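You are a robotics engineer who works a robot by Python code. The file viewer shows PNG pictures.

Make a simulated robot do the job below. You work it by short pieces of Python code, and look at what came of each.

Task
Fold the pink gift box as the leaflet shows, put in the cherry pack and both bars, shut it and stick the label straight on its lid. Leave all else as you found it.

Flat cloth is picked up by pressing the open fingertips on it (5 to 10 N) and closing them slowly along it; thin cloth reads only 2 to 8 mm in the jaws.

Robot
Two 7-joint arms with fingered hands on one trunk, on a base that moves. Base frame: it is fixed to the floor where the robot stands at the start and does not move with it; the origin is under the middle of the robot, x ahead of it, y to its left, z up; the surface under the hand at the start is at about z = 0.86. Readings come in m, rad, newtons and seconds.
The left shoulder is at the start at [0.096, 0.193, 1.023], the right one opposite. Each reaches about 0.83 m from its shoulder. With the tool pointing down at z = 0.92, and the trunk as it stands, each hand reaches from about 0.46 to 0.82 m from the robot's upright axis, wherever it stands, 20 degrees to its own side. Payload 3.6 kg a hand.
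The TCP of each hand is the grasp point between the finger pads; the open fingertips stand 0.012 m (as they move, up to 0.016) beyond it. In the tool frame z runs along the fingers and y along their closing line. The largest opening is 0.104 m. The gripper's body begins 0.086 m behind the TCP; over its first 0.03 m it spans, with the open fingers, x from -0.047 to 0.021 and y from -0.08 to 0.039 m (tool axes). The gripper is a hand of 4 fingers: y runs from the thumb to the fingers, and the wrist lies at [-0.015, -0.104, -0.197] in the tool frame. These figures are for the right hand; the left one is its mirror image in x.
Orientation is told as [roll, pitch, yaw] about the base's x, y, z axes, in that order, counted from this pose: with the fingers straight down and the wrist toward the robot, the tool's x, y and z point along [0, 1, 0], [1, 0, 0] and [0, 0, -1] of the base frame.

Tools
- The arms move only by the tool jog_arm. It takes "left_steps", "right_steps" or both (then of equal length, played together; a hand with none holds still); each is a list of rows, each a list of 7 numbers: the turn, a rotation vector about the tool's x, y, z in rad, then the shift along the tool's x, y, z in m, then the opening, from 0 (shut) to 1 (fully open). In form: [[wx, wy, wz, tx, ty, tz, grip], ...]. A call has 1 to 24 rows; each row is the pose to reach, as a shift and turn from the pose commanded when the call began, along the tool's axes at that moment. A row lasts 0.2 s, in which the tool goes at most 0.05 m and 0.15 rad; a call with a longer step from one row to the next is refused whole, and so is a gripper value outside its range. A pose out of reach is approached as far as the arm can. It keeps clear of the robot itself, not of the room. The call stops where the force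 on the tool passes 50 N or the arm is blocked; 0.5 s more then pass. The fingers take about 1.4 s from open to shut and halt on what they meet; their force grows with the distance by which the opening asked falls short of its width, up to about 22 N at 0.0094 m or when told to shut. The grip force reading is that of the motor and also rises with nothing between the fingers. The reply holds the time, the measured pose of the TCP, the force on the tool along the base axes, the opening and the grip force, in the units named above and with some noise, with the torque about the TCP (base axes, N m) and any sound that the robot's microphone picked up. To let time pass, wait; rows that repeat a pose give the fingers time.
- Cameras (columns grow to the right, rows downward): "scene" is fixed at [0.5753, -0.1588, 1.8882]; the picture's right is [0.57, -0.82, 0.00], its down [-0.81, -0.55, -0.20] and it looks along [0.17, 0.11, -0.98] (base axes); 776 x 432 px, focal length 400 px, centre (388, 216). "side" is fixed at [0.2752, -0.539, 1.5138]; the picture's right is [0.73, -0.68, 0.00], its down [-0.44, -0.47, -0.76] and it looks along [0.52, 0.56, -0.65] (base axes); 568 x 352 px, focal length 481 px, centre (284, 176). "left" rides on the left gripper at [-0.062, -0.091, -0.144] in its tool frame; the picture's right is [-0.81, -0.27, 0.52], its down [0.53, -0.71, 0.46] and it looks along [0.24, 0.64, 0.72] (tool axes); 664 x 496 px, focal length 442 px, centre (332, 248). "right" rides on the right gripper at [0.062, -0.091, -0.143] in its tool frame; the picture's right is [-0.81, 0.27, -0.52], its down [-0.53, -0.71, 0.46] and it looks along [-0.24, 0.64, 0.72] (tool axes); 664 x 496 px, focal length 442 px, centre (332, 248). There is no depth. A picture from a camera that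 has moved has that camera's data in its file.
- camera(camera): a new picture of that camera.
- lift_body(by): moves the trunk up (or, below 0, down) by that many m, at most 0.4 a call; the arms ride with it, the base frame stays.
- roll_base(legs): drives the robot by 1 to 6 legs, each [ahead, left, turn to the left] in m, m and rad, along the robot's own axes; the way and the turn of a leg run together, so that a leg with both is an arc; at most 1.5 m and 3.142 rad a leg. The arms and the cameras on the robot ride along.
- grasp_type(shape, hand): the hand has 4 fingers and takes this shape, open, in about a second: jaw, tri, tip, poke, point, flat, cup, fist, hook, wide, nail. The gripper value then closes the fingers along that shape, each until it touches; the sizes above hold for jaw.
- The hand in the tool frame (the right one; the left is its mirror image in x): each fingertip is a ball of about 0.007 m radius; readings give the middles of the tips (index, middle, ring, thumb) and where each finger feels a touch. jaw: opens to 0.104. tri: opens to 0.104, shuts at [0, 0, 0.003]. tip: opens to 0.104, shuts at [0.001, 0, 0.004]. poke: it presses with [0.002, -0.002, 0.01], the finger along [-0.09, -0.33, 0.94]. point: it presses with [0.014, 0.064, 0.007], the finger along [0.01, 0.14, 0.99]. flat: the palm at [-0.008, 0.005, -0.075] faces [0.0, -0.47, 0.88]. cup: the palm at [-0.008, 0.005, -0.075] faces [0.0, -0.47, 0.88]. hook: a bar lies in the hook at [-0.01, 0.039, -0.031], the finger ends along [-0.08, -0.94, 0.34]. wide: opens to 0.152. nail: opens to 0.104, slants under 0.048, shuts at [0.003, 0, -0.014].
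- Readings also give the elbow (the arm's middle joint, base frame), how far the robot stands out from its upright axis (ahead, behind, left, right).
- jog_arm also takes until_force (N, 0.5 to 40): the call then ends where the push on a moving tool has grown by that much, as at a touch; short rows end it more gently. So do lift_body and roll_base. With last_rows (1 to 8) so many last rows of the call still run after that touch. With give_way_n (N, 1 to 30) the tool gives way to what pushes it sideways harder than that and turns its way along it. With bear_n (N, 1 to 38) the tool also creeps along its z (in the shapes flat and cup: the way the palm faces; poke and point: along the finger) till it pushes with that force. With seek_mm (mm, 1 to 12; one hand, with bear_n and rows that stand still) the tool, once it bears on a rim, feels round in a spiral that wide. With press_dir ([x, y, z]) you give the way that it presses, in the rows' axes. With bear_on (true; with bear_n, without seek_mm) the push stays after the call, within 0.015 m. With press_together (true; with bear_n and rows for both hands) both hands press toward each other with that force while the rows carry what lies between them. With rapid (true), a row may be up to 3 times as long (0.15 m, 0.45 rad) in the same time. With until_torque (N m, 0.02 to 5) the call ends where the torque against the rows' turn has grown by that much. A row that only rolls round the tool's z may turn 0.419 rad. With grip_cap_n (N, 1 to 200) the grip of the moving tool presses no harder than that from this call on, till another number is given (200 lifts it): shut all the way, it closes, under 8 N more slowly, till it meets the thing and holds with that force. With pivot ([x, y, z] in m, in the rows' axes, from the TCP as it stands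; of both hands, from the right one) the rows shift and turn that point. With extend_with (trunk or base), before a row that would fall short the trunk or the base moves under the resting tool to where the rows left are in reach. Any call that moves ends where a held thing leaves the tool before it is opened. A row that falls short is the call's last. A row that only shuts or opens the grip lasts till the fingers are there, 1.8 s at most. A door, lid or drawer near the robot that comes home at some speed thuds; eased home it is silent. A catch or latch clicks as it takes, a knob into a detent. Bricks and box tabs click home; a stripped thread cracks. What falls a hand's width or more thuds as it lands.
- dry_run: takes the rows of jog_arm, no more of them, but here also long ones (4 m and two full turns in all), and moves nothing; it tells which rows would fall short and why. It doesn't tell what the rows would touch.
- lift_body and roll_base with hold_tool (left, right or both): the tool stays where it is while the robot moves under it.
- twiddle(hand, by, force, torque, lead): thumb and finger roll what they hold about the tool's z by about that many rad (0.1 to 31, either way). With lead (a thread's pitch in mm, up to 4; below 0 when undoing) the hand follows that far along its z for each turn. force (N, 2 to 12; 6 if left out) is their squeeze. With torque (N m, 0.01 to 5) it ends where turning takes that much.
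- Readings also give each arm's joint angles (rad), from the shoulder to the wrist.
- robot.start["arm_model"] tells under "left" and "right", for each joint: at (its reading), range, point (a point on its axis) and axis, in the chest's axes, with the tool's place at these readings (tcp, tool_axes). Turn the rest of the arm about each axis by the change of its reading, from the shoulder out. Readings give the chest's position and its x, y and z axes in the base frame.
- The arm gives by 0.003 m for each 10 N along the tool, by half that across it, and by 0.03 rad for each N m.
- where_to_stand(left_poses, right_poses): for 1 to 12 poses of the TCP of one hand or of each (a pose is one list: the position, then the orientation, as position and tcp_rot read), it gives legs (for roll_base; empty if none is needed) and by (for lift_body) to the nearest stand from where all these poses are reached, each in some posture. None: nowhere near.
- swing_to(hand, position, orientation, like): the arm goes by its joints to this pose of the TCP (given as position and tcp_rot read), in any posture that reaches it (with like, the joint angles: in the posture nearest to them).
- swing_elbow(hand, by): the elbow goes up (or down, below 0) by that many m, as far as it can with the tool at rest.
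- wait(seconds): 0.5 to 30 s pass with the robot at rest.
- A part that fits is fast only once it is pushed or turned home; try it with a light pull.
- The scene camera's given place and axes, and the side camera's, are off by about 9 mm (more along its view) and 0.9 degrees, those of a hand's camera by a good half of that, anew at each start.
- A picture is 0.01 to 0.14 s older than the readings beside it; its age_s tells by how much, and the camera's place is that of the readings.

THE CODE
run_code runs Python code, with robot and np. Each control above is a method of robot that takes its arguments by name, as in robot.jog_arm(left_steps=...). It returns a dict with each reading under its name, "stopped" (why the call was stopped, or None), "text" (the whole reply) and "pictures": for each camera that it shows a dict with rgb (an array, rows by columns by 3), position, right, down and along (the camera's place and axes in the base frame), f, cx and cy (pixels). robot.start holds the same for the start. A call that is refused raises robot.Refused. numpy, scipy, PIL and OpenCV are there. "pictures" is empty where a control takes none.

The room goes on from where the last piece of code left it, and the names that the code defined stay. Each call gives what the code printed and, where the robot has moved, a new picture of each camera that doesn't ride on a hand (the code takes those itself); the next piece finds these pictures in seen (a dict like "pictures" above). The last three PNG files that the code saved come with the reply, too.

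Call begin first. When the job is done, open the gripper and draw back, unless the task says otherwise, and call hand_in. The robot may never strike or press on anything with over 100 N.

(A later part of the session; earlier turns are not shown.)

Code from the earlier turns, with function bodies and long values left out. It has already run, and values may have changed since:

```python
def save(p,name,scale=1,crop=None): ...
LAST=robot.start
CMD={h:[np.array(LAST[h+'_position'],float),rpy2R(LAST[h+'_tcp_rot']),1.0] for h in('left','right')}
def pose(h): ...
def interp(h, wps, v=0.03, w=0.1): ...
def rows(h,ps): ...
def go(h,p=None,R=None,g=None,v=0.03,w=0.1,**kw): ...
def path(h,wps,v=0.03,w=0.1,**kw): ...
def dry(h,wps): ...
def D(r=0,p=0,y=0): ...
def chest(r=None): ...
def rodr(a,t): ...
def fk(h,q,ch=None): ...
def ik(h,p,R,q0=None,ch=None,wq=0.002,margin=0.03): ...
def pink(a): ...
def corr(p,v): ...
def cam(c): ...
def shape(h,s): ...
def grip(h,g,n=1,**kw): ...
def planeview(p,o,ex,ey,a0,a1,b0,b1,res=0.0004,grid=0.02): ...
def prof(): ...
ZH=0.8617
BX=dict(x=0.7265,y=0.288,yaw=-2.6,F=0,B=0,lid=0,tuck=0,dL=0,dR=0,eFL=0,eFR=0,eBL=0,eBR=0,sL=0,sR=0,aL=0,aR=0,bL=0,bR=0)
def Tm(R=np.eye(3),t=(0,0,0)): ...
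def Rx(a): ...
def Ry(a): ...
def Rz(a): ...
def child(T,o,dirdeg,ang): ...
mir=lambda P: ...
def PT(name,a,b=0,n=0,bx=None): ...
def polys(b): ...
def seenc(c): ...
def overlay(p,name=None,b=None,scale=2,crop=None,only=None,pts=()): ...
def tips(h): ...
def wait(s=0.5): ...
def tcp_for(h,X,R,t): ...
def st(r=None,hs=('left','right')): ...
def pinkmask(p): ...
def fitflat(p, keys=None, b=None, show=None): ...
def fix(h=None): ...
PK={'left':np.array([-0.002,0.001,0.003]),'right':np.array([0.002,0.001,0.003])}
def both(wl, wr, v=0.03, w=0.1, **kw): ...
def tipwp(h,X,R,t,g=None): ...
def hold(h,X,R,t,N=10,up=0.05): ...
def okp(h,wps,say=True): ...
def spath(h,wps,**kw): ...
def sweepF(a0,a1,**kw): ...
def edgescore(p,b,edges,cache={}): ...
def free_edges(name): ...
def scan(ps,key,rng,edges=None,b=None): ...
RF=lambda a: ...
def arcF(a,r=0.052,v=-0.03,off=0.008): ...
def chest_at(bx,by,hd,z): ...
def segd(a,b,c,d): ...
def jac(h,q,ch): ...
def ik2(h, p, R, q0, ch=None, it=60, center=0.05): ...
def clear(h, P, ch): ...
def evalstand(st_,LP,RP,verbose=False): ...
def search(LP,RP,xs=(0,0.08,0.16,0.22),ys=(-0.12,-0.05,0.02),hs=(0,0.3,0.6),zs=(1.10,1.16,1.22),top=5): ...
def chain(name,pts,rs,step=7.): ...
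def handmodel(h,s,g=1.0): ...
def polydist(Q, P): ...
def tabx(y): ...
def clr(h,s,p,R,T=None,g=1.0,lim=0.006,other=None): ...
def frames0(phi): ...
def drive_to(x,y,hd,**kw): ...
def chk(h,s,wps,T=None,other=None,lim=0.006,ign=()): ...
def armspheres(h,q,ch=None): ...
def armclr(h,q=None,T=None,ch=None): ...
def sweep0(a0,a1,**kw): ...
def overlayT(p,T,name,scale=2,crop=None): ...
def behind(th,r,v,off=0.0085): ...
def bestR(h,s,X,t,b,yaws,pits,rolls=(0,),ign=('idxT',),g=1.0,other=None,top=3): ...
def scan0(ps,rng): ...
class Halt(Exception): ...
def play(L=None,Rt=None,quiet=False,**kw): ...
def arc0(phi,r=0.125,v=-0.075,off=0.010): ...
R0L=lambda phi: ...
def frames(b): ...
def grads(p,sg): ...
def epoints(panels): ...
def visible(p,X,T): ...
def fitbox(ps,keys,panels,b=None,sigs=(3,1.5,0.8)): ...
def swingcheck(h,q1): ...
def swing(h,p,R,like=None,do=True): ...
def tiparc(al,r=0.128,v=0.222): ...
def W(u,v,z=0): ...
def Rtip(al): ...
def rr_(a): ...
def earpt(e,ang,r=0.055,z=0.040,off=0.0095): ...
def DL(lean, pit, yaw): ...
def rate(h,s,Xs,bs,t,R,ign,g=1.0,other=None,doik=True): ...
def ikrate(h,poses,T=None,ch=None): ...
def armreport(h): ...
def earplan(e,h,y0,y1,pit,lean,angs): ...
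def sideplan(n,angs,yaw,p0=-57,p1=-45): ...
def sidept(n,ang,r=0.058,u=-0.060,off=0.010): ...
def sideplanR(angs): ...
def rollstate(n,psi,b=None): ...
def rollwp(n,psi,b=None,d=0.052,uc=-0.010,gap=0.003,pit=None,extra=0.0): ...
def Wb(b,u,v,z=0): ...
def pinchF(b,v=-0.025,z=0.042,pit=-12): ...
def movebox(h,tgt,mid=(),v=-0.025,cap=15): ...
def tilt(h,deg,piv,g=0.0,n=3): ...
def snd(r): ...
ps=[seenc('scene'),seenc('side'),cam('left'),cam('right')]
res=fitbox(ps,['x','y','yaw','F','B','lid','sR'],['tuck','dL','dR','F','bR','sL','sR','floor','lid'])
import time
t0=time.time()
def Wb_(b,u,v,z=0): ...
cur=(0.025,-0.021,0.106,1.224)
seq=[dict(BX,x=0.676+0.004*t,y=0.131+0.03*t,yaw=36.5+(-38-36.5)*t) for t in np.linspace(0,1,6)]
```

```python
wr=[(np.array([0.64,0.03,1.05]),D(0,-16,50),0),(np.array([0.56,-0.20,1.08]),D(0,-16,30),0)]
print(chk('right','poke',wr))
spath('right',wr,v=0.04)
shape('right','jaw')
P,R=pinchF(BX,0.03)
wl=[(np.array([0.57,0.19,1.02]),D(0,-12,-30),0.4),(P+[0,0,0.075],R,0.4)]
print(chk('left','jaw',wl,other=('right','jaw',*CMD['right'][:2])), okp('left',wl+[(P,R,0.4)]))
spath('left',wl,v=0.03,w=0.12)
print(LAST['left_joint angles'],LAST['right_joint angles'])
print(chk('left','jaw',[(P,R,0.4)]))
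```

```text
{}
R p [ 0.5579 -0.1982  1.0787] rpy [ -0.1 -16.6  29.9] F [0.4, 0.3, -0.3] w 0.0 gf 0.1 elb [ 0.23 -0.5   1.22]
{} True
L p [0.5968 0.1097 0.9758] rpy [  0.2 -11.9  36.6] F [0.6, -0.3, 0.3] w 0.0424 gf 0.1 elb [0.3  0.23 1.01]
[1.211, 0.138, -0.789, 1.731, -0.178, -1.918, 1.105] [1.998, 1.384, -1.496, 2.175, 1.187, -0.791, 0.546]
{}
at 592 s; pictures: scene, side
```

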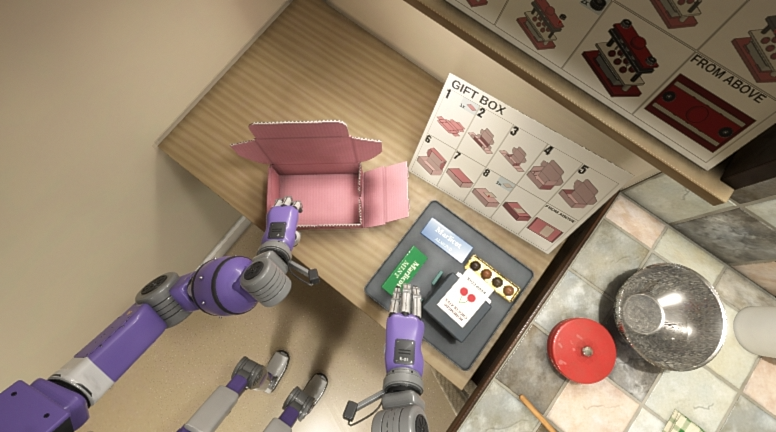

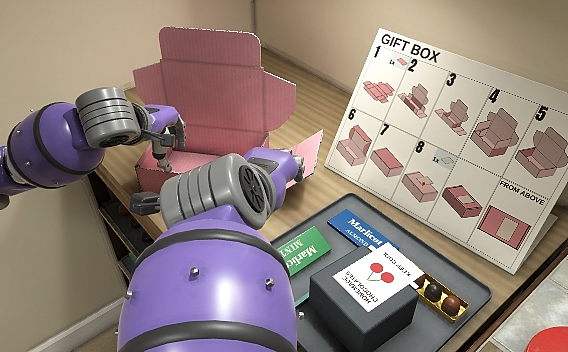

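```python
movebox('left',dict(BX,x=0.683,y=0.160,yaw=-35),v=0.03,cap=15)
print(LAST['left_joint angles'])
```

```text
L p [0.5955 0.111  0.9017] rpy [  0.2 -11.8  36.4] F [-0.5, 0.2, -0.3] w 0.0026 gf 15.4 elb [0.27 0.23 0.99]
    ['left_mean force: [0.1, 0.3, -0.03]', 'left_touch: [[-0.0057, 0.0008, 0.0035], [0.011, 0.001, 0.0025], [0.0284, 0.0014, -0.0006], [0.0, -0.002, 0.0028]]', 'right_mean force: [0.07, 0.24, -0.04]']
L p [0.638  0.2268 0.9002] rpy [  0.1 -11.5 -35.1] F [-0.6, -0.7, 1.3] w 0.0027 gf 15.0 elb [0.25 0.38 1.06]
    ['left_touch: [[-0.0055, 0.0029, 0.0032], [0.0111, 0.0004, 0.0018], -, [0.0011, -0.0006, 0.0042]]']
[1.34, 0.789, -0.763, 1.501, 1.319, -1.0, -0.297]
at 606 s; pictures: scene, side
```

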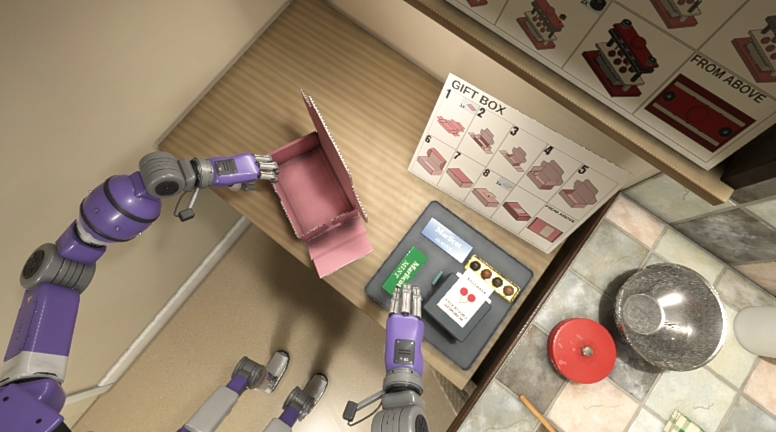

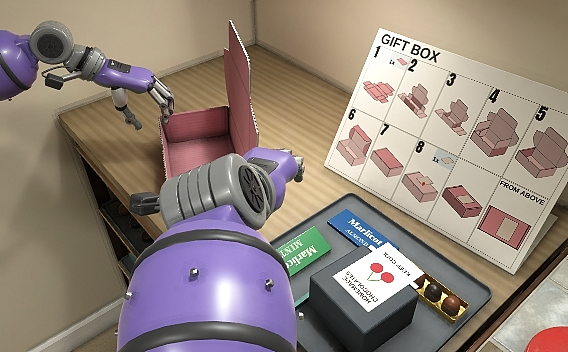

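```python
ps=[seenc('scene'),seenc('side'),cam('left'),cam('right')]
def guess(yaw,v=0.03):
    P0=pinchF(BX,v)[0]; b=dict(BX,yaw=yaw); d=P0-pinchF(b,v)[0]; b['x']+=d[0]; b['y']+=d[1]; return b
b=guess(-28)
res=fitbox(ps,['x','y','yaw'],['tuck','dL','dR','F','bR','sL','sR','floor','lid'],b,sigs=(5,3,1.5)); b.update(res); print(res)
res=fitbox(ps,['x','y','yaw','F','B','lid','sR'],['tuck','dL','dR','F','bR','sL','sR','floor','lid'],b,sigs=(1.5,0.8)); print(res); BX.update(res)
overlay(ps[0],'a.png',scale=4,crop=(220,80,430,290)); overlay(ps[2],'b.png',scale=1.5); overlay(ps[3],'c.png',scale=1.5)
RP=[rollwp('R',ps_) for ps_ in (-55,-20,20,90,150,180)]+[rollwp('R',180,pit=-22)]
LP=[tipwp('left',W(0.004,0.04,0.008),D(0,-16,BX['yaw']-14),PK['left'])]
search(LP,RP,xs=(0.0,0.03,0.06),ys=(0.06,0.09,0.12),hs=(-0.1,0,0.1),zs=(1.224,))
```

```text
{'x': 0.6892, 'y': 0.1617, 'yaw': -27.7}
{'x': 0.6903, 'y': 0.1625, 'yaw': -27.8, 'F': 87.4, 'B': 88.5, 'lid': -3.1, 'sR': 41.6}
0.7 (0.06, 0.12, 0, 1.224)
0.69 (0.03, 0.12, 0, 1.224)
0.68 (0.06, 0.12, -0.1, 1.224)
0.67 (0.03, 0.12, -0.1, 1.224)
0.65 (0.03, 0.09, 0, 1.224)
at 606 s; pictures: a.png, b.png, c.png
```

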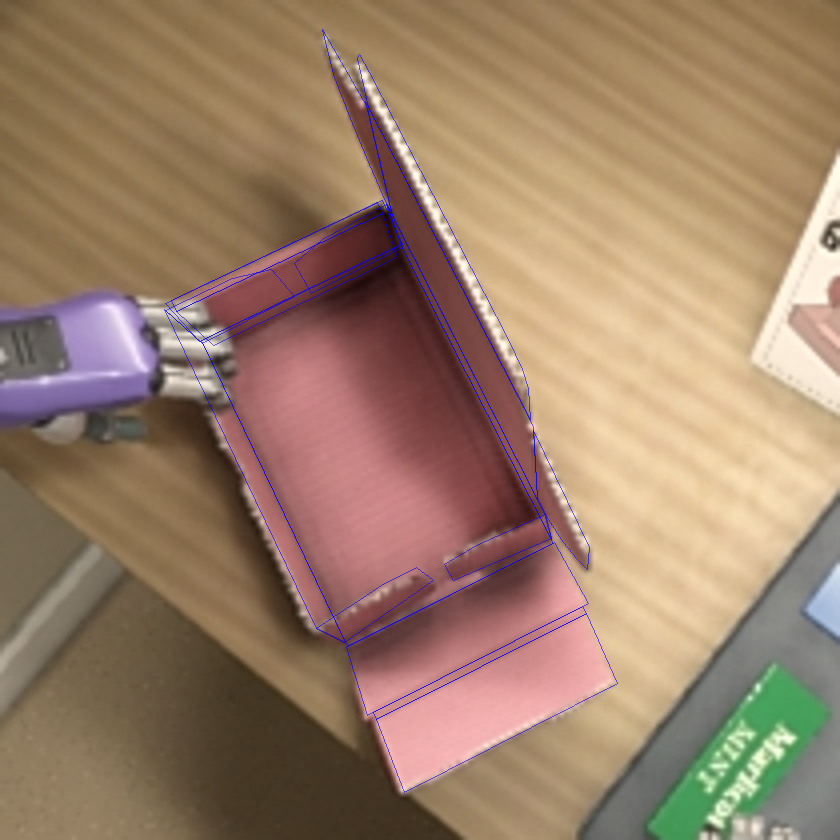

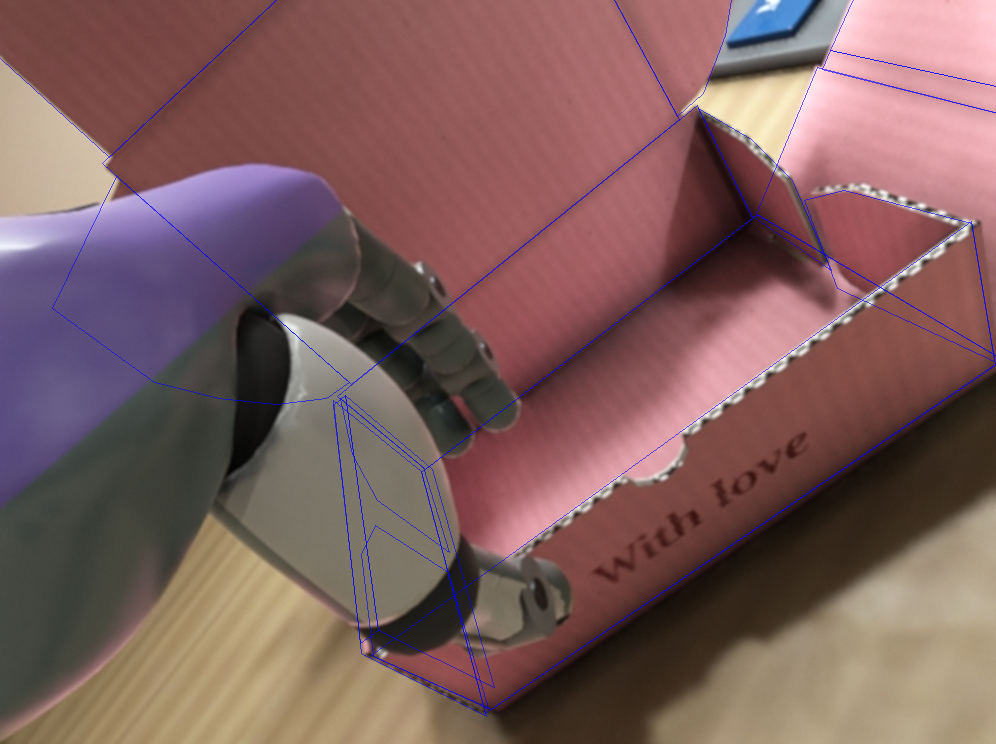

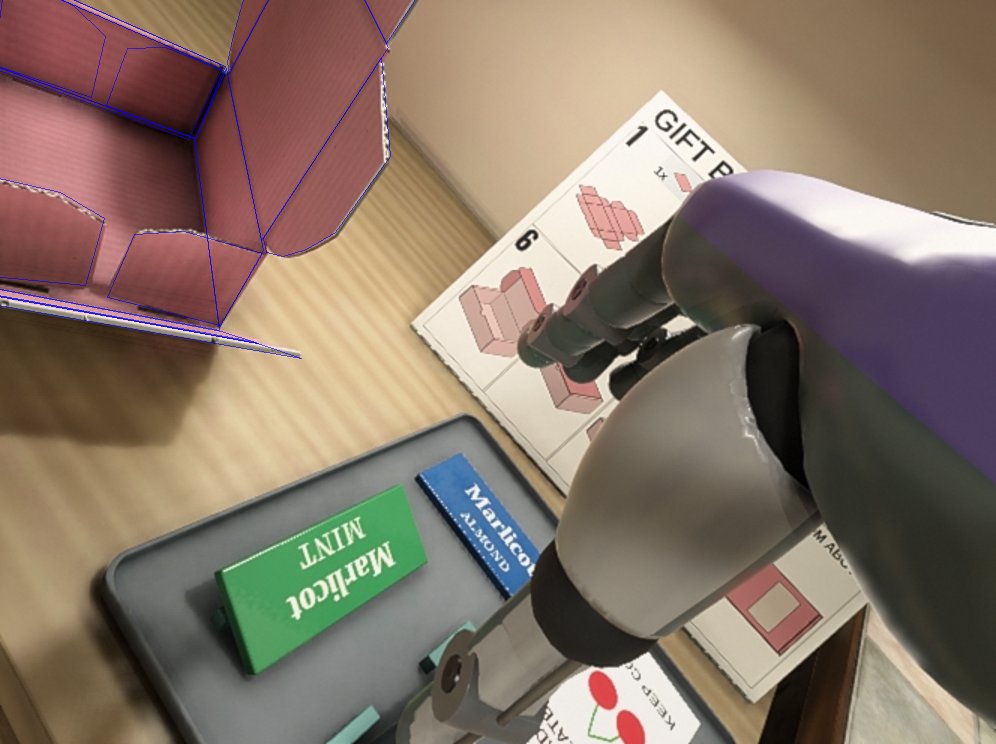

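```python
p,R,g=CMD['left']
Rh=D(0,-16,BX['yaw']-14)
spath('left',[(p+[0,0,0.04],R,0.4)],quiet=True)
shape('left','poke'); grip('left',0,2,quiet=True)
wl=[tipwp('left',W(-0.01,0.04,0.14),Rh,PK['left'],0)]
print(chk('left','poke',wl)); spath('left',wl)
drive_to(0.04,0.10,0.0,hold_tool='both')
print(LAST['left_joint angles'],LAST['right_joint angles'],LAST['left_elbow'],LAST['right_elbow'])
```

```text
{}
L p [0.6989 0.2035 0.9993] rpy [ -0.3 -15.9 -41.7] F [-0.2, -0.4, -0.3] w 0.0 gf 0.1 elb [0.31 0.34 1.11]
L p [0.6994 0.2042 0.999 ] rpy [ -0.2 -15.7 -41.9] F [-0.2, 0.2, -0.1] w 0.0 gf 0.1 elb [0.34 0.45 1.09]
R p [ 0.5582 -0.1979  1.0785] rpy [  0.2 -16.2  29.6] F [0.2, 0.2, 0.9] w 0.103 gf 0.0 elb [ 0.16 -0.4   1.22]
    ['left_mean force: [0.34, 0.06, -0.09]', 'right_mean force: [0.14, 0.2, 0.22]']
None [0.0449, 0.1009, 0.0] [0.698, 0.26, 0.426, 0.564] [0.088  0.1004 1.2228]
[1.436, 0.585, -0.815, 1.41, 1.197, -0.967, -0.195] [1.969, 1.475, -1.47, 1.969, 1.628, -0.719, -0.03] [0.3443, 0.4471, 1.0901] [0.1639, -0.3985, 1.2174]
at 614 s; pictures: scene, side
```

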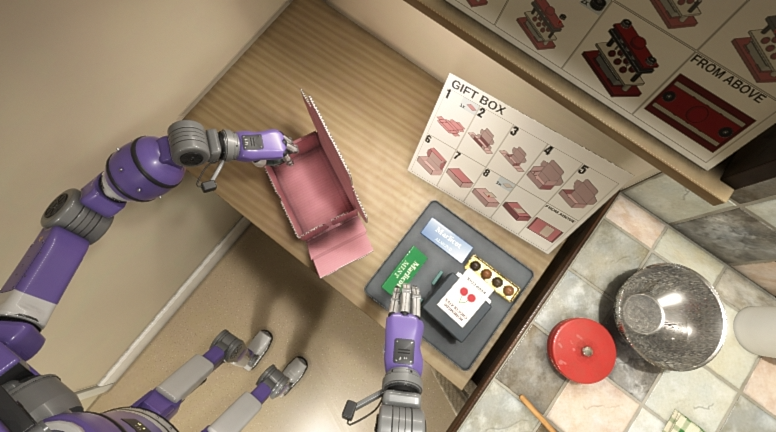

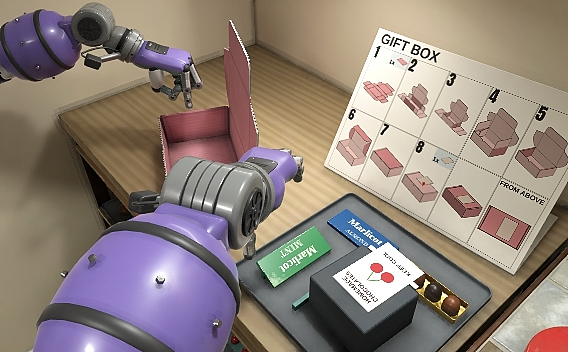

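```python
print(chk('left','poke',[tipwp('left',W(0.004,0.04,0.05),Rh,PK['left'],0),tipwp('left',W(0.004,0.04,0.0085),Rh,PK['left'],0)]))
hold('left',W(0.004,0.04,0.0083),Rh,PK['left'],N=28)
oth=('left','poke',CMD['left'][0],CMD['left'][1],0)
for psi in (-55,-48,-30,-10,0,20,45,70,90,110,130,150,165,180):
    p,R,g=rollwp('R',psi); N_,C_,R_=handmodel('right','jaw',g); X=p+C_@R.T; i=np.argmin(X[:,2]-R_)
    print(psi,p.round(3),round(g,2),N_[i],X[i].round(3),clr('right','jaw',p,R,rollstate('R',psi if psi>-48 else -48.4),g,0.006,oth))
```

```text
{'floor:idxT': 0, 'table:idxT': 3}
L p [0.7133 0.1987 0.8717] rpy [  0.  -17.  -41.7] F [-1.6, -0.4, 13.9] w 0.0 gf 0.2 elb [0.34 0.41 1.04]
    ['left_touch: [[-0.0049, 0.0036, 0.0097], -, -, -]']
-55 [ 0.553 -0.076  0.921] 0.73 thT [ 0.533 -0.114  0.907] {'bR:idx': -3, 'bR:mid': -9, 'bR:mid2': 1, 'bR:ring': -4, 'bR:ring2': 5}
-48 [ 0.557 -0.068  0.935] 0.73 thT [ 0.537 -0.106  0.92 ] {'bR:idx': -4, 'bR:idxT': -8, 'bR:mid': 2, 'bR:mid2': -7, 'bR:midT': 0, 'bR:ring': -3, 'bR:ring2': -7, 'bR:ringT': -2}
-30 [ 0.572 -0.041  0.963] 0.73 thT [ 0.552 -0.079  0.948] {'bR:idx': -8, 'bR:idxT': -6, 'bR:mid': -4, 'bR:mid2': -7, 'bR:midT': 1, 'bR:ring': -8, 'bR:ring2': -7, 'bR:ringT': 0}
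-10 [ 0.591 -0.004  0.982] 0.73 thT [ 0.571 -0.042  0.967] {'bR:idx': -2, 'bR:idxT': -2, 'bR:mid': -4, 'bR:mid2': -6, 'bR:midT': 1, 'bR:ring': -1, 'bR:ring2': -2, 'bR:ringT': 1}
0 [0.602 0.017 0.986] 0.73 thT [ 0.582 -0.021  0.971] {'bR:idx': 2, 'bR:idxT': -1, 'bR:mid': 0, 'bR:mid2': -3, 'bR:midT': 1, 'bR:ring': 3, 'bR:ring2': 0, 'bR:ringT': 2}
20 [0.611 0.034 0.986] 0.73 thT [ 0.591 -0.004  0.971] {'bR:idxT': 1, 'bR:mid2': 2, 'bR:midT': 1, 'bR:ring2': 5, 'bR:ringT': 3}
45 [0.623 0.055 0.977] 0.7 thT [0.603 0.019 0.962] {'bR:idxT': 1, 'bR:mid2': 5, 'bR:midT': 1, 'bR:ringT': 4}
70 [0.631 0.072 0.96 ] 0.67 thT [0.612 0.036 0.947] {'bR:idxT': 1, 'bR:midT': 1, 'bR:ringT': 4}
90 [0.637 0.083 0.945] 0.55 thT [0.621 0.053 0.934] {'sR:thT': 4, 'aR:thT': 4, 'bR:idxT': 1, 'bR:midT': 1, 'bR:ringT': 4}
110 [0.637 0.084 0.927] 0.56 thT [0.621 0.053 0.917] {'sR:thT': 4, 'bR:idxT': 1, 'bR:midT': 1, 'bR:ringT': 4}
130 [0.636 0.081 0.91 ] 0.5 thT [0.621 0.053 0.902] {'sR:thT': 4, 'bR:idxT': 1, 'bR:midT': 1, 'bR:ringT': 3}
150 [0.634 0.077 0.897] 0.38 thT [0.621 0.053 0.891] {'sR:thT': 4, 'bR:idxT': 1, 'bR:midT': 1, 'bR:ringT': 2}
165 [0.631 0.072 0.889] 0.27 thT [0.621 0.053 0.884] {'sR:thT': 4, 'bR:idxT': 1, 'bR:midT': 1, 'bR:ringT': 1}
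180 [0.628 0.066 0.884] 0.15 thT [0.621 0.053 0.88 ] {'eBR:midT': 4, 'eBR:ringT': 3, 'eFR:idx': 5, 'eFR:idxT': -2, 'eFR:mid2': 4, 'eFR:midT': 1, 'sR:thT': 4, 'bR:idxT': 1, 'bR:mid2': 5, 'bR:midT': 1, 'bR:ringT': 1}
at 618 s; pictures: scene, side
```

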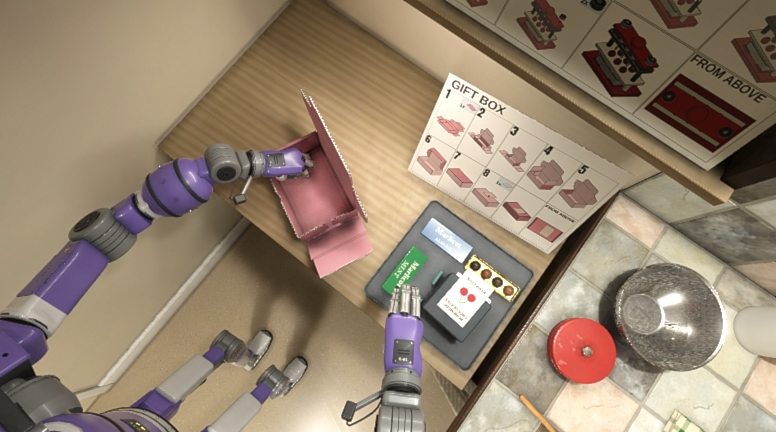

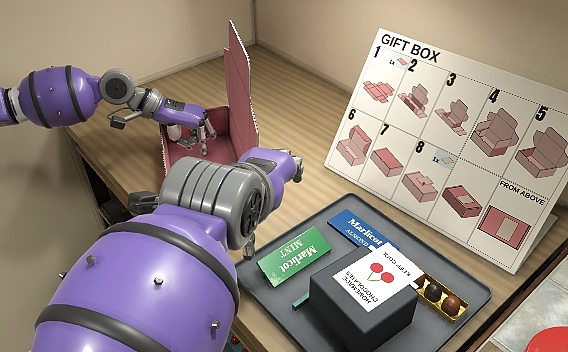

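```python
out=Rz(BX['yaw'])@[0,-1,0]
p,R,g=rollwp('R',-50)
pre=p+out*0.035
w0=[(pre+[0,0,0.10],R,g),(pre,R,g)]
print(chk('right','jaw',w0,other=oth))
spath('right',w0,v=0.03)
print(LAST['right_joint angles'])
wps=[rollwp('R',a) for a in (-50,-40,-30,-20,-10,0,10)]
spath('right',wps,v=0.012)
pl=cam('left'); save(pl,'l.png',1.3); pr=cam('right'); save(pr,'r.png',1.3)
```

```text
{}
R p [ 0.5388 -0.1015  0.9315] rpy [ -0.4 -16.1  62. ] F [-0.4, -0.2, -0.6] w 0.0761 gf 0.1 elb [ 0.23 -0.38  1.17]
    ['left_touch: [[-0.0048, 0.0033, 0.0111], -, -, -]']
[1.609, 1.216, -1.494, 1.782, 2.124, -0.599, -0.969]
R p [0.6057 0.0252 0.9872] rpy [ -0.3 -16.1  62. ] F [0.1, -0.4, -0.7] w 0.0762 gf 0.0 elb [ 0.33 -0.31  1.19]
    ['left_touch: [[-0.0056, -0.0049, 0.008], -, -, -]', 'right_touch: [-, [-0.0112, 0.0622, -0.0066], -, -]']
at 625 s; pictures: scene, side, l.png, r.png
```

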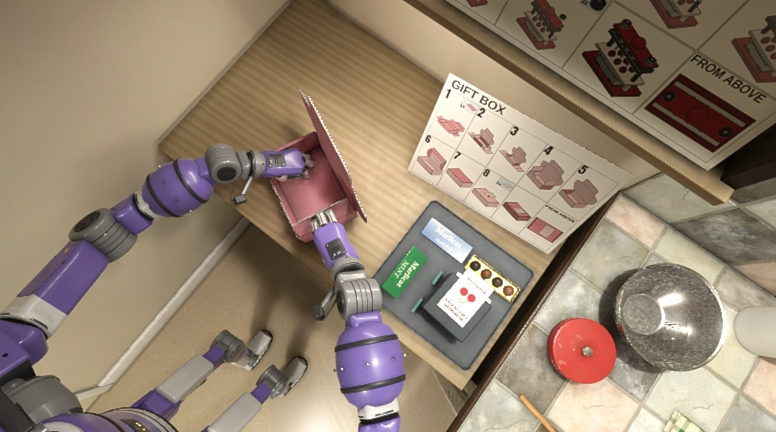

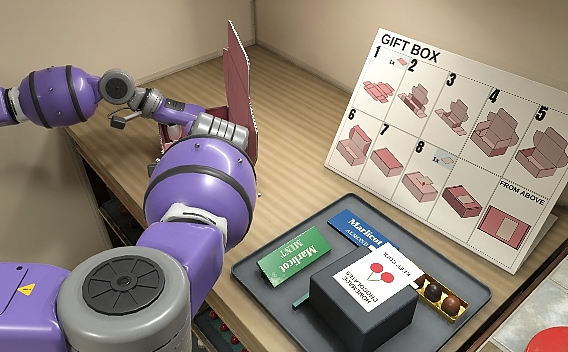

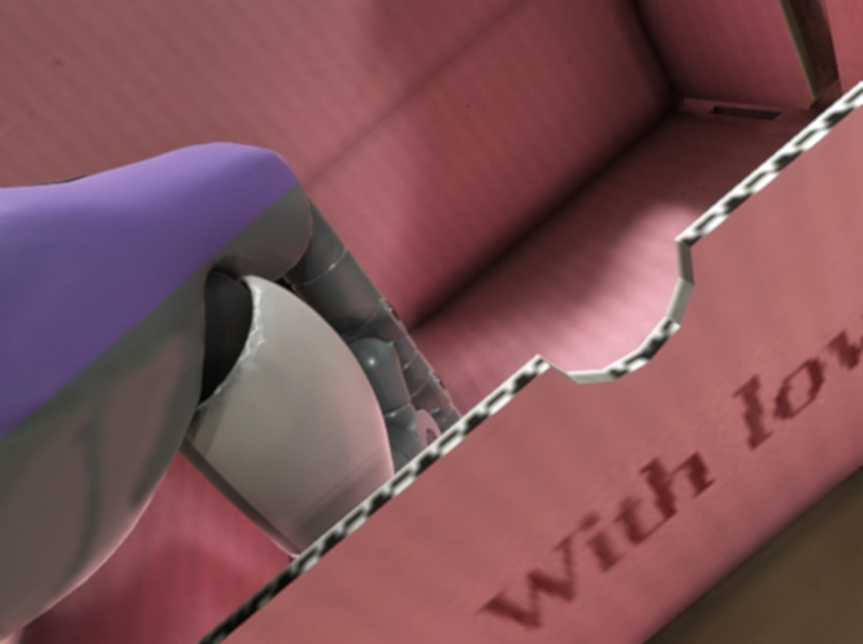

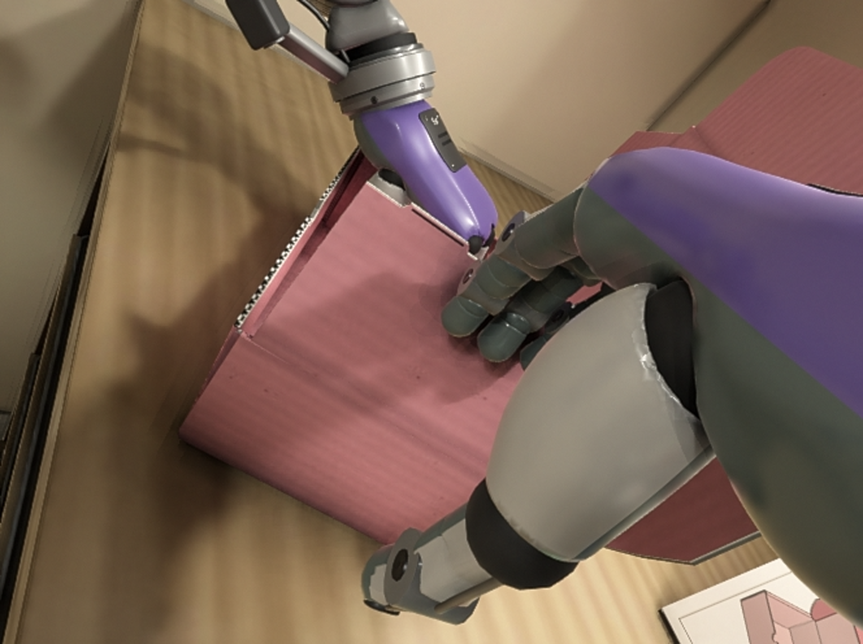

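```python
wps=[rollwp('R',a) for a in (20,32,45,58,70,80,90)]
spath('right',wps,v=0.01,grip_cap_n=14)
wps=[rollwp('R',a) for a in (100,110,120,130,140,150)]
spath('right',wps,v=0.006)
pl=cam('left'); save(pl,'l.png',1.3); pr=cam('right'); save(pr,'r.png',1.3)
```

```text
R p [0.6369 0.0845 0.9453] rpy [ -0.2 -12.9  62.2] F [-0.2, -1.5, 1.7] w 0.0555 gf 0.0 elb [ 0.37 -0.25  1.17]
    ['left_touch: [[-0.0052, 0.0021, 0.0103], -, -, -]', 'right_touch: [-, [-0.0078, 0.0337, 0.0117], -, -]']
R p [0.6347 0.0775 0.8988] rpy [-0.2 -7.3 62. ] F [0.1, 0.9, 1.2] w 0.0375 gf 1.9 elb [ 0.38 -0.23  1.16]
    ['left_touch: [[-0.0042, 0.0063, 0.0108], -, -, -]', 'right_touch: [[0.0063, 0.0215, 0.0058], [-0.0113, 0.0213, 0.0064], -, [0.0007, -0.015, 0.0031]]']
at 631 s; pictures: scene, side, l.png, r.png
```

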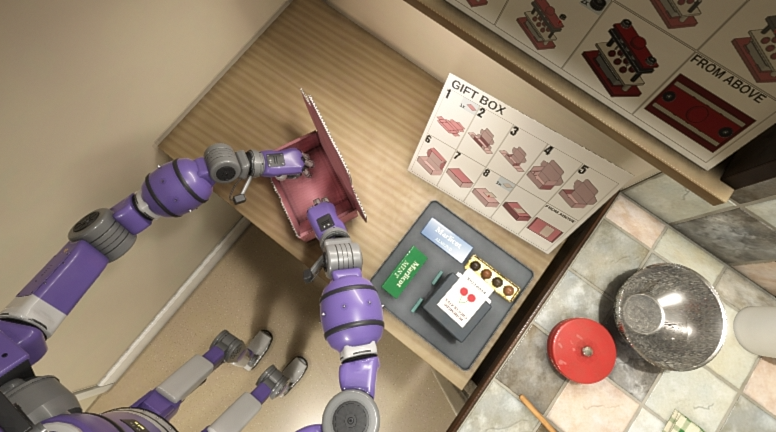

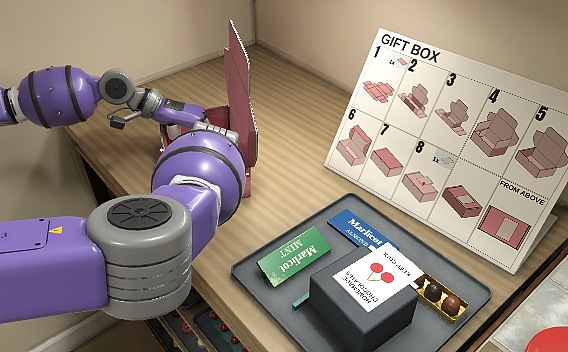

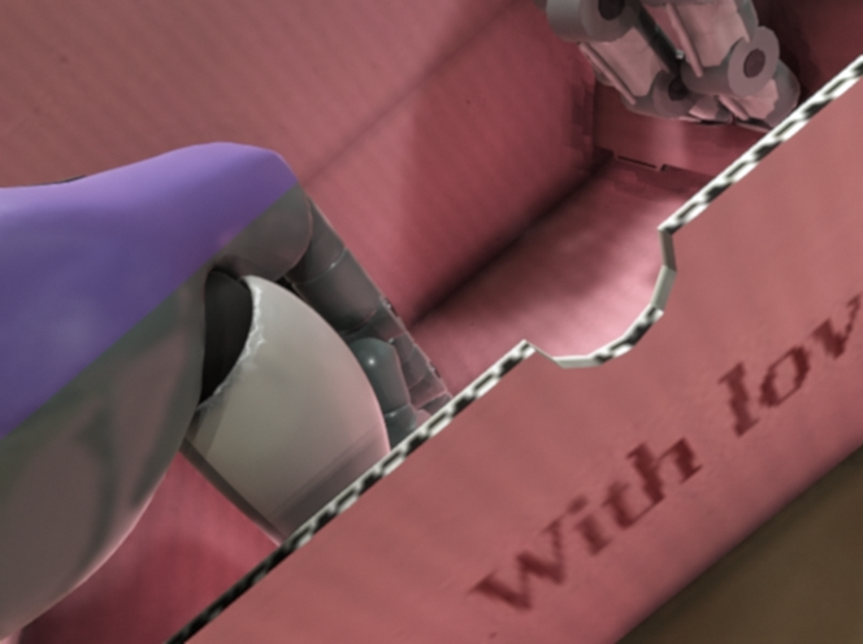

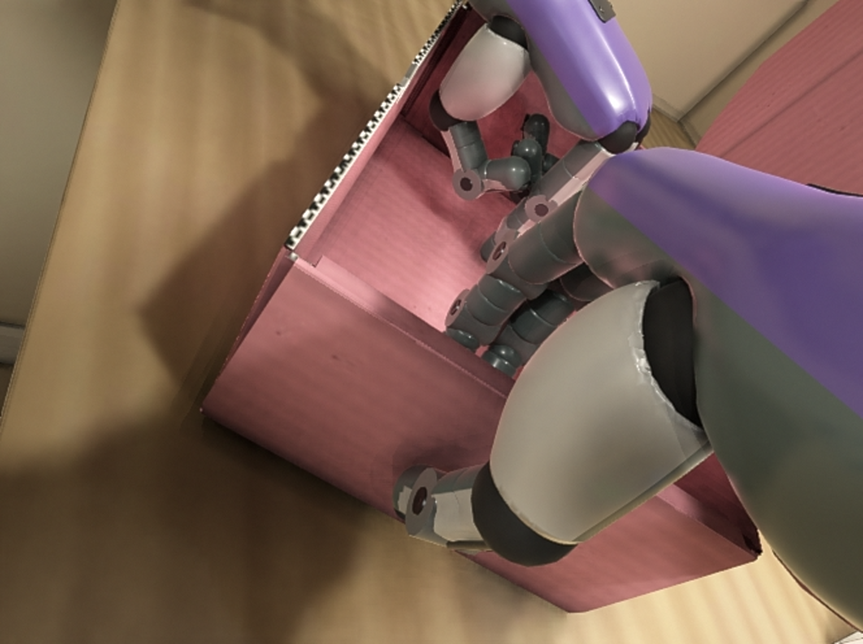

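```python
p,R=pose('right')[:2]; w=LAST['right_grip_width']
TH=CMD['right'][0]+CMD['right'][1]@np.array([0,-(w/2-0.003),0.002])   # thumb contact
print(TH,(TH-W(0,0))@out)
def stepclose(w_t,pit,dz=0,cap=20,g=None):
    R=D(0,pit,BX['yaw']+90); P=TH+np.array([0,0,dz])-R@np.array([0,-(w_t/2-0.003),0.002])
    go('right',P,R,max(0,(w_t-0.009)/0.104) if g is None else g,v=0.003,w=0.03,grip_cap_n=cap,quiet=True)
    print(round(w_t,4),pit,'w',LAST['right_grip_width'],'gf',LAST['right_grip_force'],'F',LAST['right_contact_force'],'LF',LAST['left_contact_force'],snd(LAST))
stepclose(0.031,-6,-0.001)
stepclose(0.025,-8,-0.002)
stepclose(0.021,-13,-0.002)
pl=cam('left'); save(pl,'l.png',4,(420,0,660,180)); pr=cam('right'); save(pr,'r.png',1.3)
```

```text
[0.6265 0.0629 0.8927] 0.11782654793279437
0.031 -6 w 0.0296 gf 12.7 F [-0.4, -0.4, 0.5] LF [-1.7, 1.7, 12.8] []
0.025 -8 w 0.0221 gf 17.1 F [0.0, 0.6, 2.5] LF [1.6, -0.5, 12.5] []
0.021 -13 w 0.0205 gf 19.5 F [0.2, 2.1, 1.1] LF [5.2, -2.2, 11.4] []
at 634 s; pictures: scene, side, l.png, r.png
```

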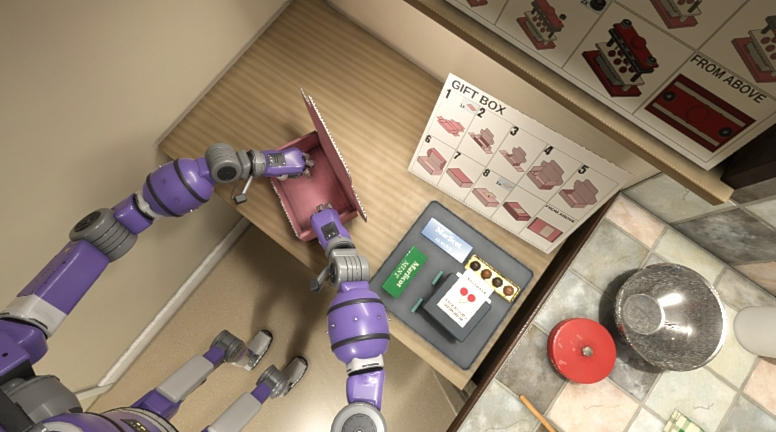

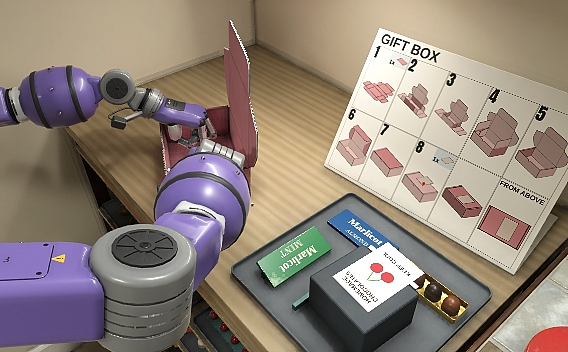

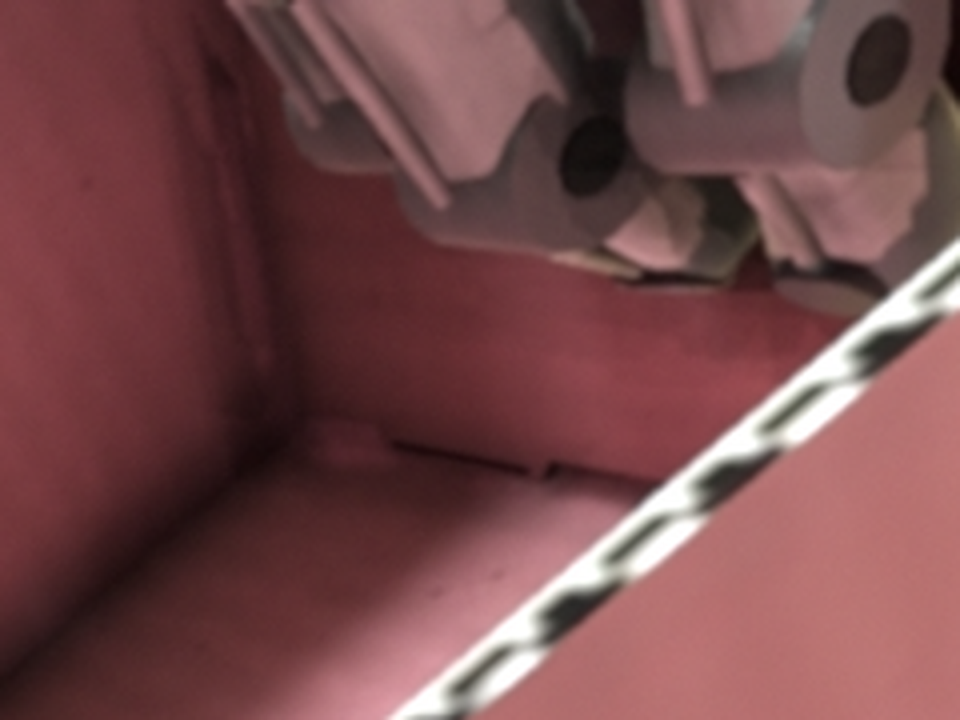

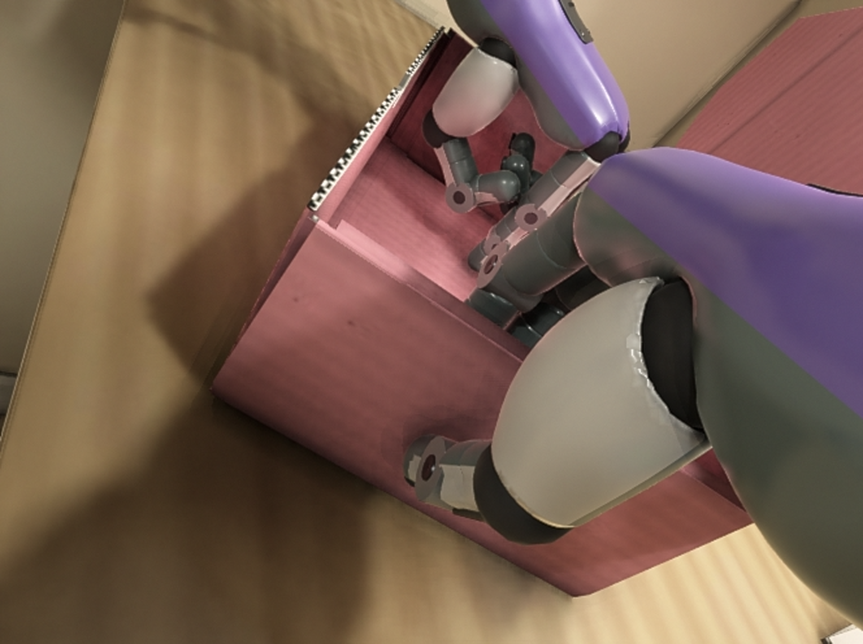

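```python
stepclose(0.018,-17,0.0,22,0.0)
stepclose(0.016,-21,0.002,22,0.0)
grip('right',0.0,3,quiet=True); print(LAST['right_grip_width'],snd(LAST))
pl=cam('left'); save(pl,'l.png',4,(420,0,660,180)); pr=cam('right'); save(pr,'r.png',1.3)
```

```text
0.018 -17 w 0.0194 gf 22.5 F [1.1, 2.3, 0.2] LF [-2.7, -3.4, 12.4] []
0.016 -21 w 0.0167 gf 21.7 F [1.9, 1.1, 0.3] LF [-5.6, 1.2, 13.3] []
0.014 []
at 637 s; pictures: scene, side, l.png, r.png
```

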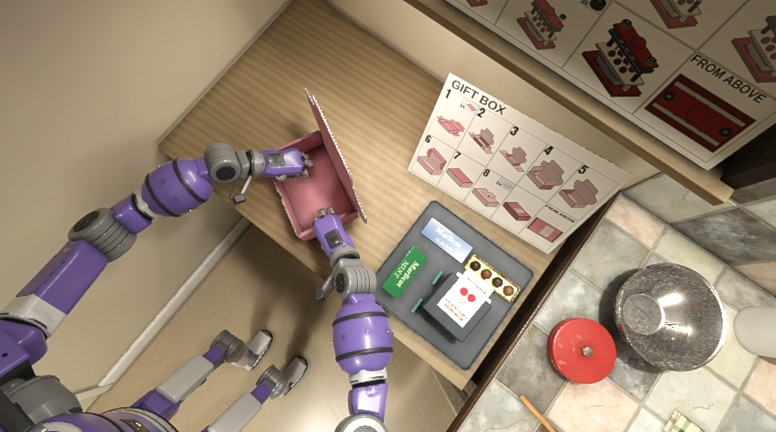

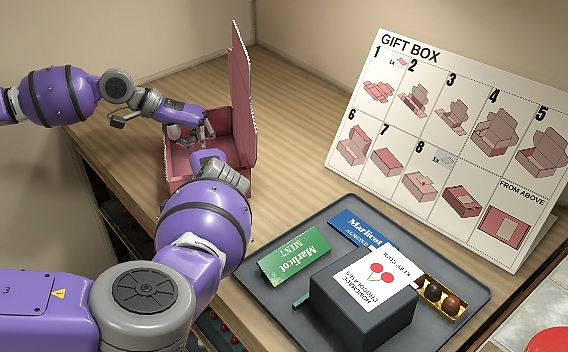

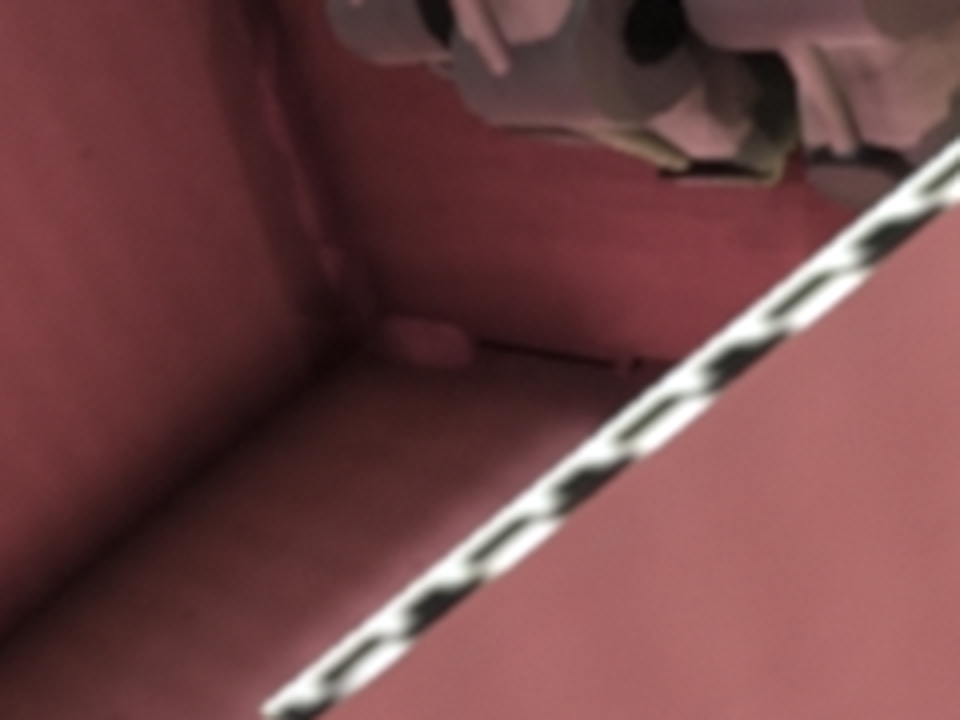

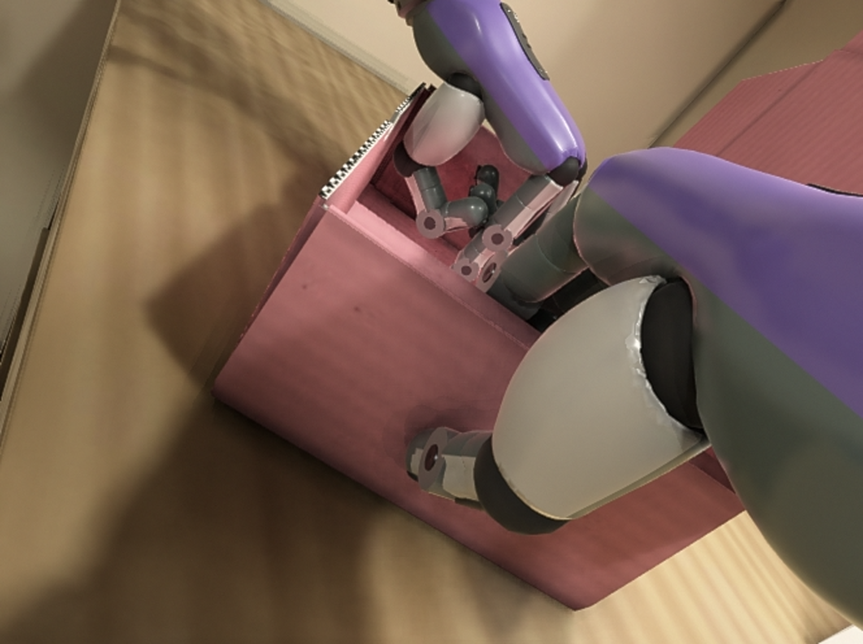

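```python
stepclose(0.0135,-24,0.001,22,0.0)
grip('right',0.0,3,quiet=True); print(LAST['right_grip_width'],snd(LAST))
stepclose(0.0133,-18,-0.001,22,0.0)
stepclose(0.0133,-12,-0.003,22,0.0)
stepclose(0.0133,-7,-0.004,22,0.0)
pl=cam('left'); save(pl,'l.png',4,(420,0,660,180)); pr=cam('right'); save(pr,'r.png',1.3)
```

```text
0.0135 -24 w 0.0137 gf 21.0 F [0.5, -0.1, -0.8] LF [-3.2, 2.1, 12.7] []
0.013 []
0.0133 -18 w 0.0117 gf 21.9 F [-0.9, -0.6, 2.8] LF [2.0, -2.4, 13.5] []
0.0133 -12 w 0.0117 gf 21.7 F [-2.2, 0.0, 6.2] LF [0.8, -1.1, 12.0] ['heard: click, click']
0.0133 -7 w 0.0121 gf 22.2 F [-1.1, 0.5, 7.5] LF [0.6, -1.0, 12.8] []
at 644 s; pictures: scene, side, l.png, r.png
```

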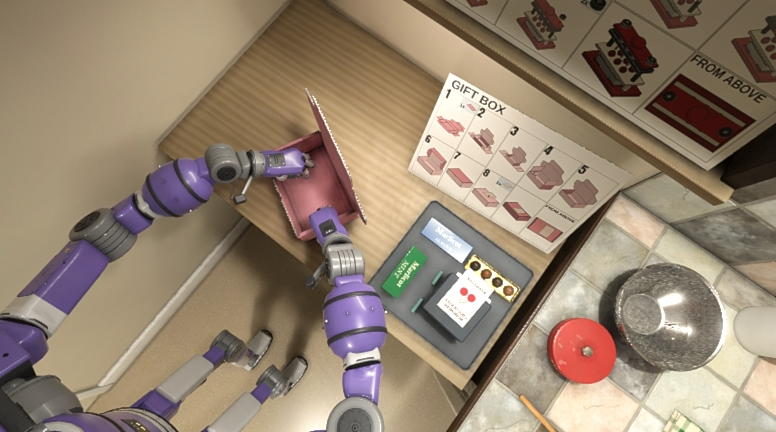

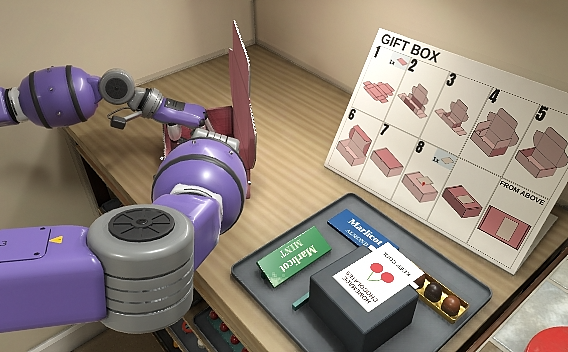

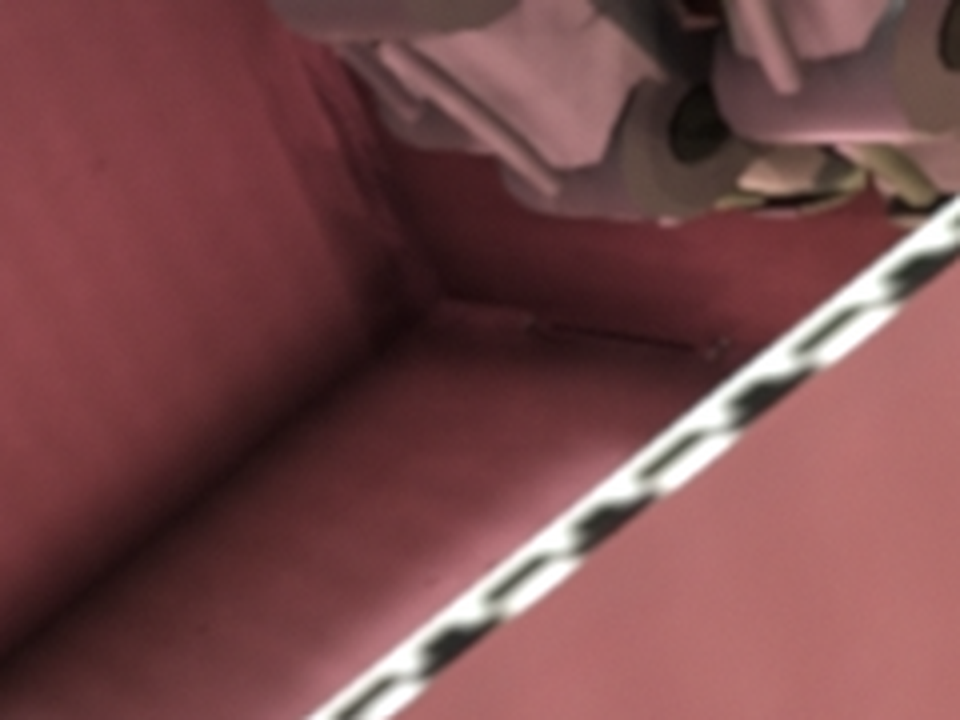

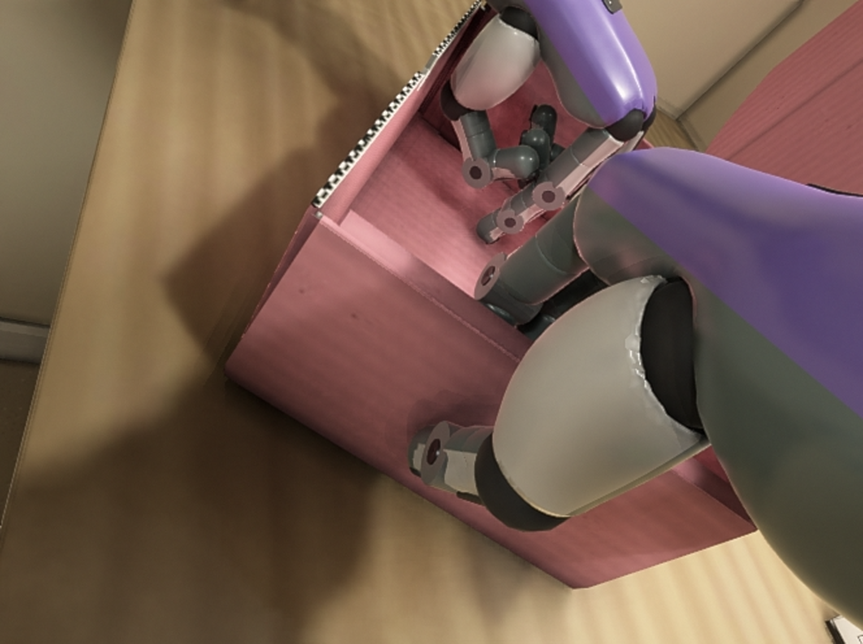

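```python
grip('right',0.35,2); print(snd(LAST)); fix('right')
p,R,g=CMD['right']
spath('right',[(p+np.array([0,0,0.10]),R,0.35)],v=0.025); print(snd(LAST))
pl=cam('left'); save(pl,'l.png',4,(420,0,660,180))
p,R,g=CMD['left']
go('left',p+np.array([0,0,0.02]),R,0.0,v=0.01); fix('left')
p,R,g=CMD['left']
spath('left',[(p+np.array([-0.015,0.012,0.11]),R,0.0)],v=0.03)
BX.update(sR=90,aR=90,bR=90,eFR=90,eBR=90,eFL=90,eBL=90,yaw=-29.5)
ps=[cam('scene'),cam('side'),cam('left'),cam('right')]
res=fitbox(ps,['x','y','yaw','F','B','lid'],['tuck','dL','dR','F','aL','aR','sL','sR','floor','lid']); print(res); BX.update(res)
save(ps[2],'b.png',1.5); overlay(ps[3],'c.png',scale=1.5)
```

```text
R p [0.6276 0.0669 0.896 ] rpy [-0.4 -7.6 62. ] F [-0.2, -0.1, 0.3] w 0.0363 gf 0.1 elb [ 0.37 -0.24  1.16]
    ['left_mean force: [0.84, -1.53, 12.98]', 'left_touch: [[-0.0053, -0.0041, 0.0083], -, -, -]', 'right_mean force: [-0.41, 0.11, 0.56]', 'heard: click, click']
['heard: click, click']
R p [0.6305 0.0631 0.9916] rpy [-0.2 -7.2 62.1] F [0.0, -0.4, 0.0] w 0.0365 gf 0.0 elb [ 0.37 -0.25  1.21]
    ['left_touch: [[-0.0063, -0.0035, 0.0085], -, -, -]']
[]
L p [0.7127 0.2008 0.882 ] rpy [  0.1 -16.2 -41.6] F [0.4, 0.5, -0.1] w 0.0 gf 0.0 elb [0.34 0.42 1.04]
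L p [0.6985 0.2098 0.994 ] rpy [  0.  -16.2 -41.6] F [-0.3, 1.1, -0.3] w 0.0 gf 0.0 elb [0.34 0.45 1.08]
{'x': 0.6952, 'y': 0.1588, 'yaw': -30.7, 'F': 86.8, 'B': 81.7, 'lid': 8.2}
at 651 s; pictures: scene, side, l.png, b.png, c.png
```

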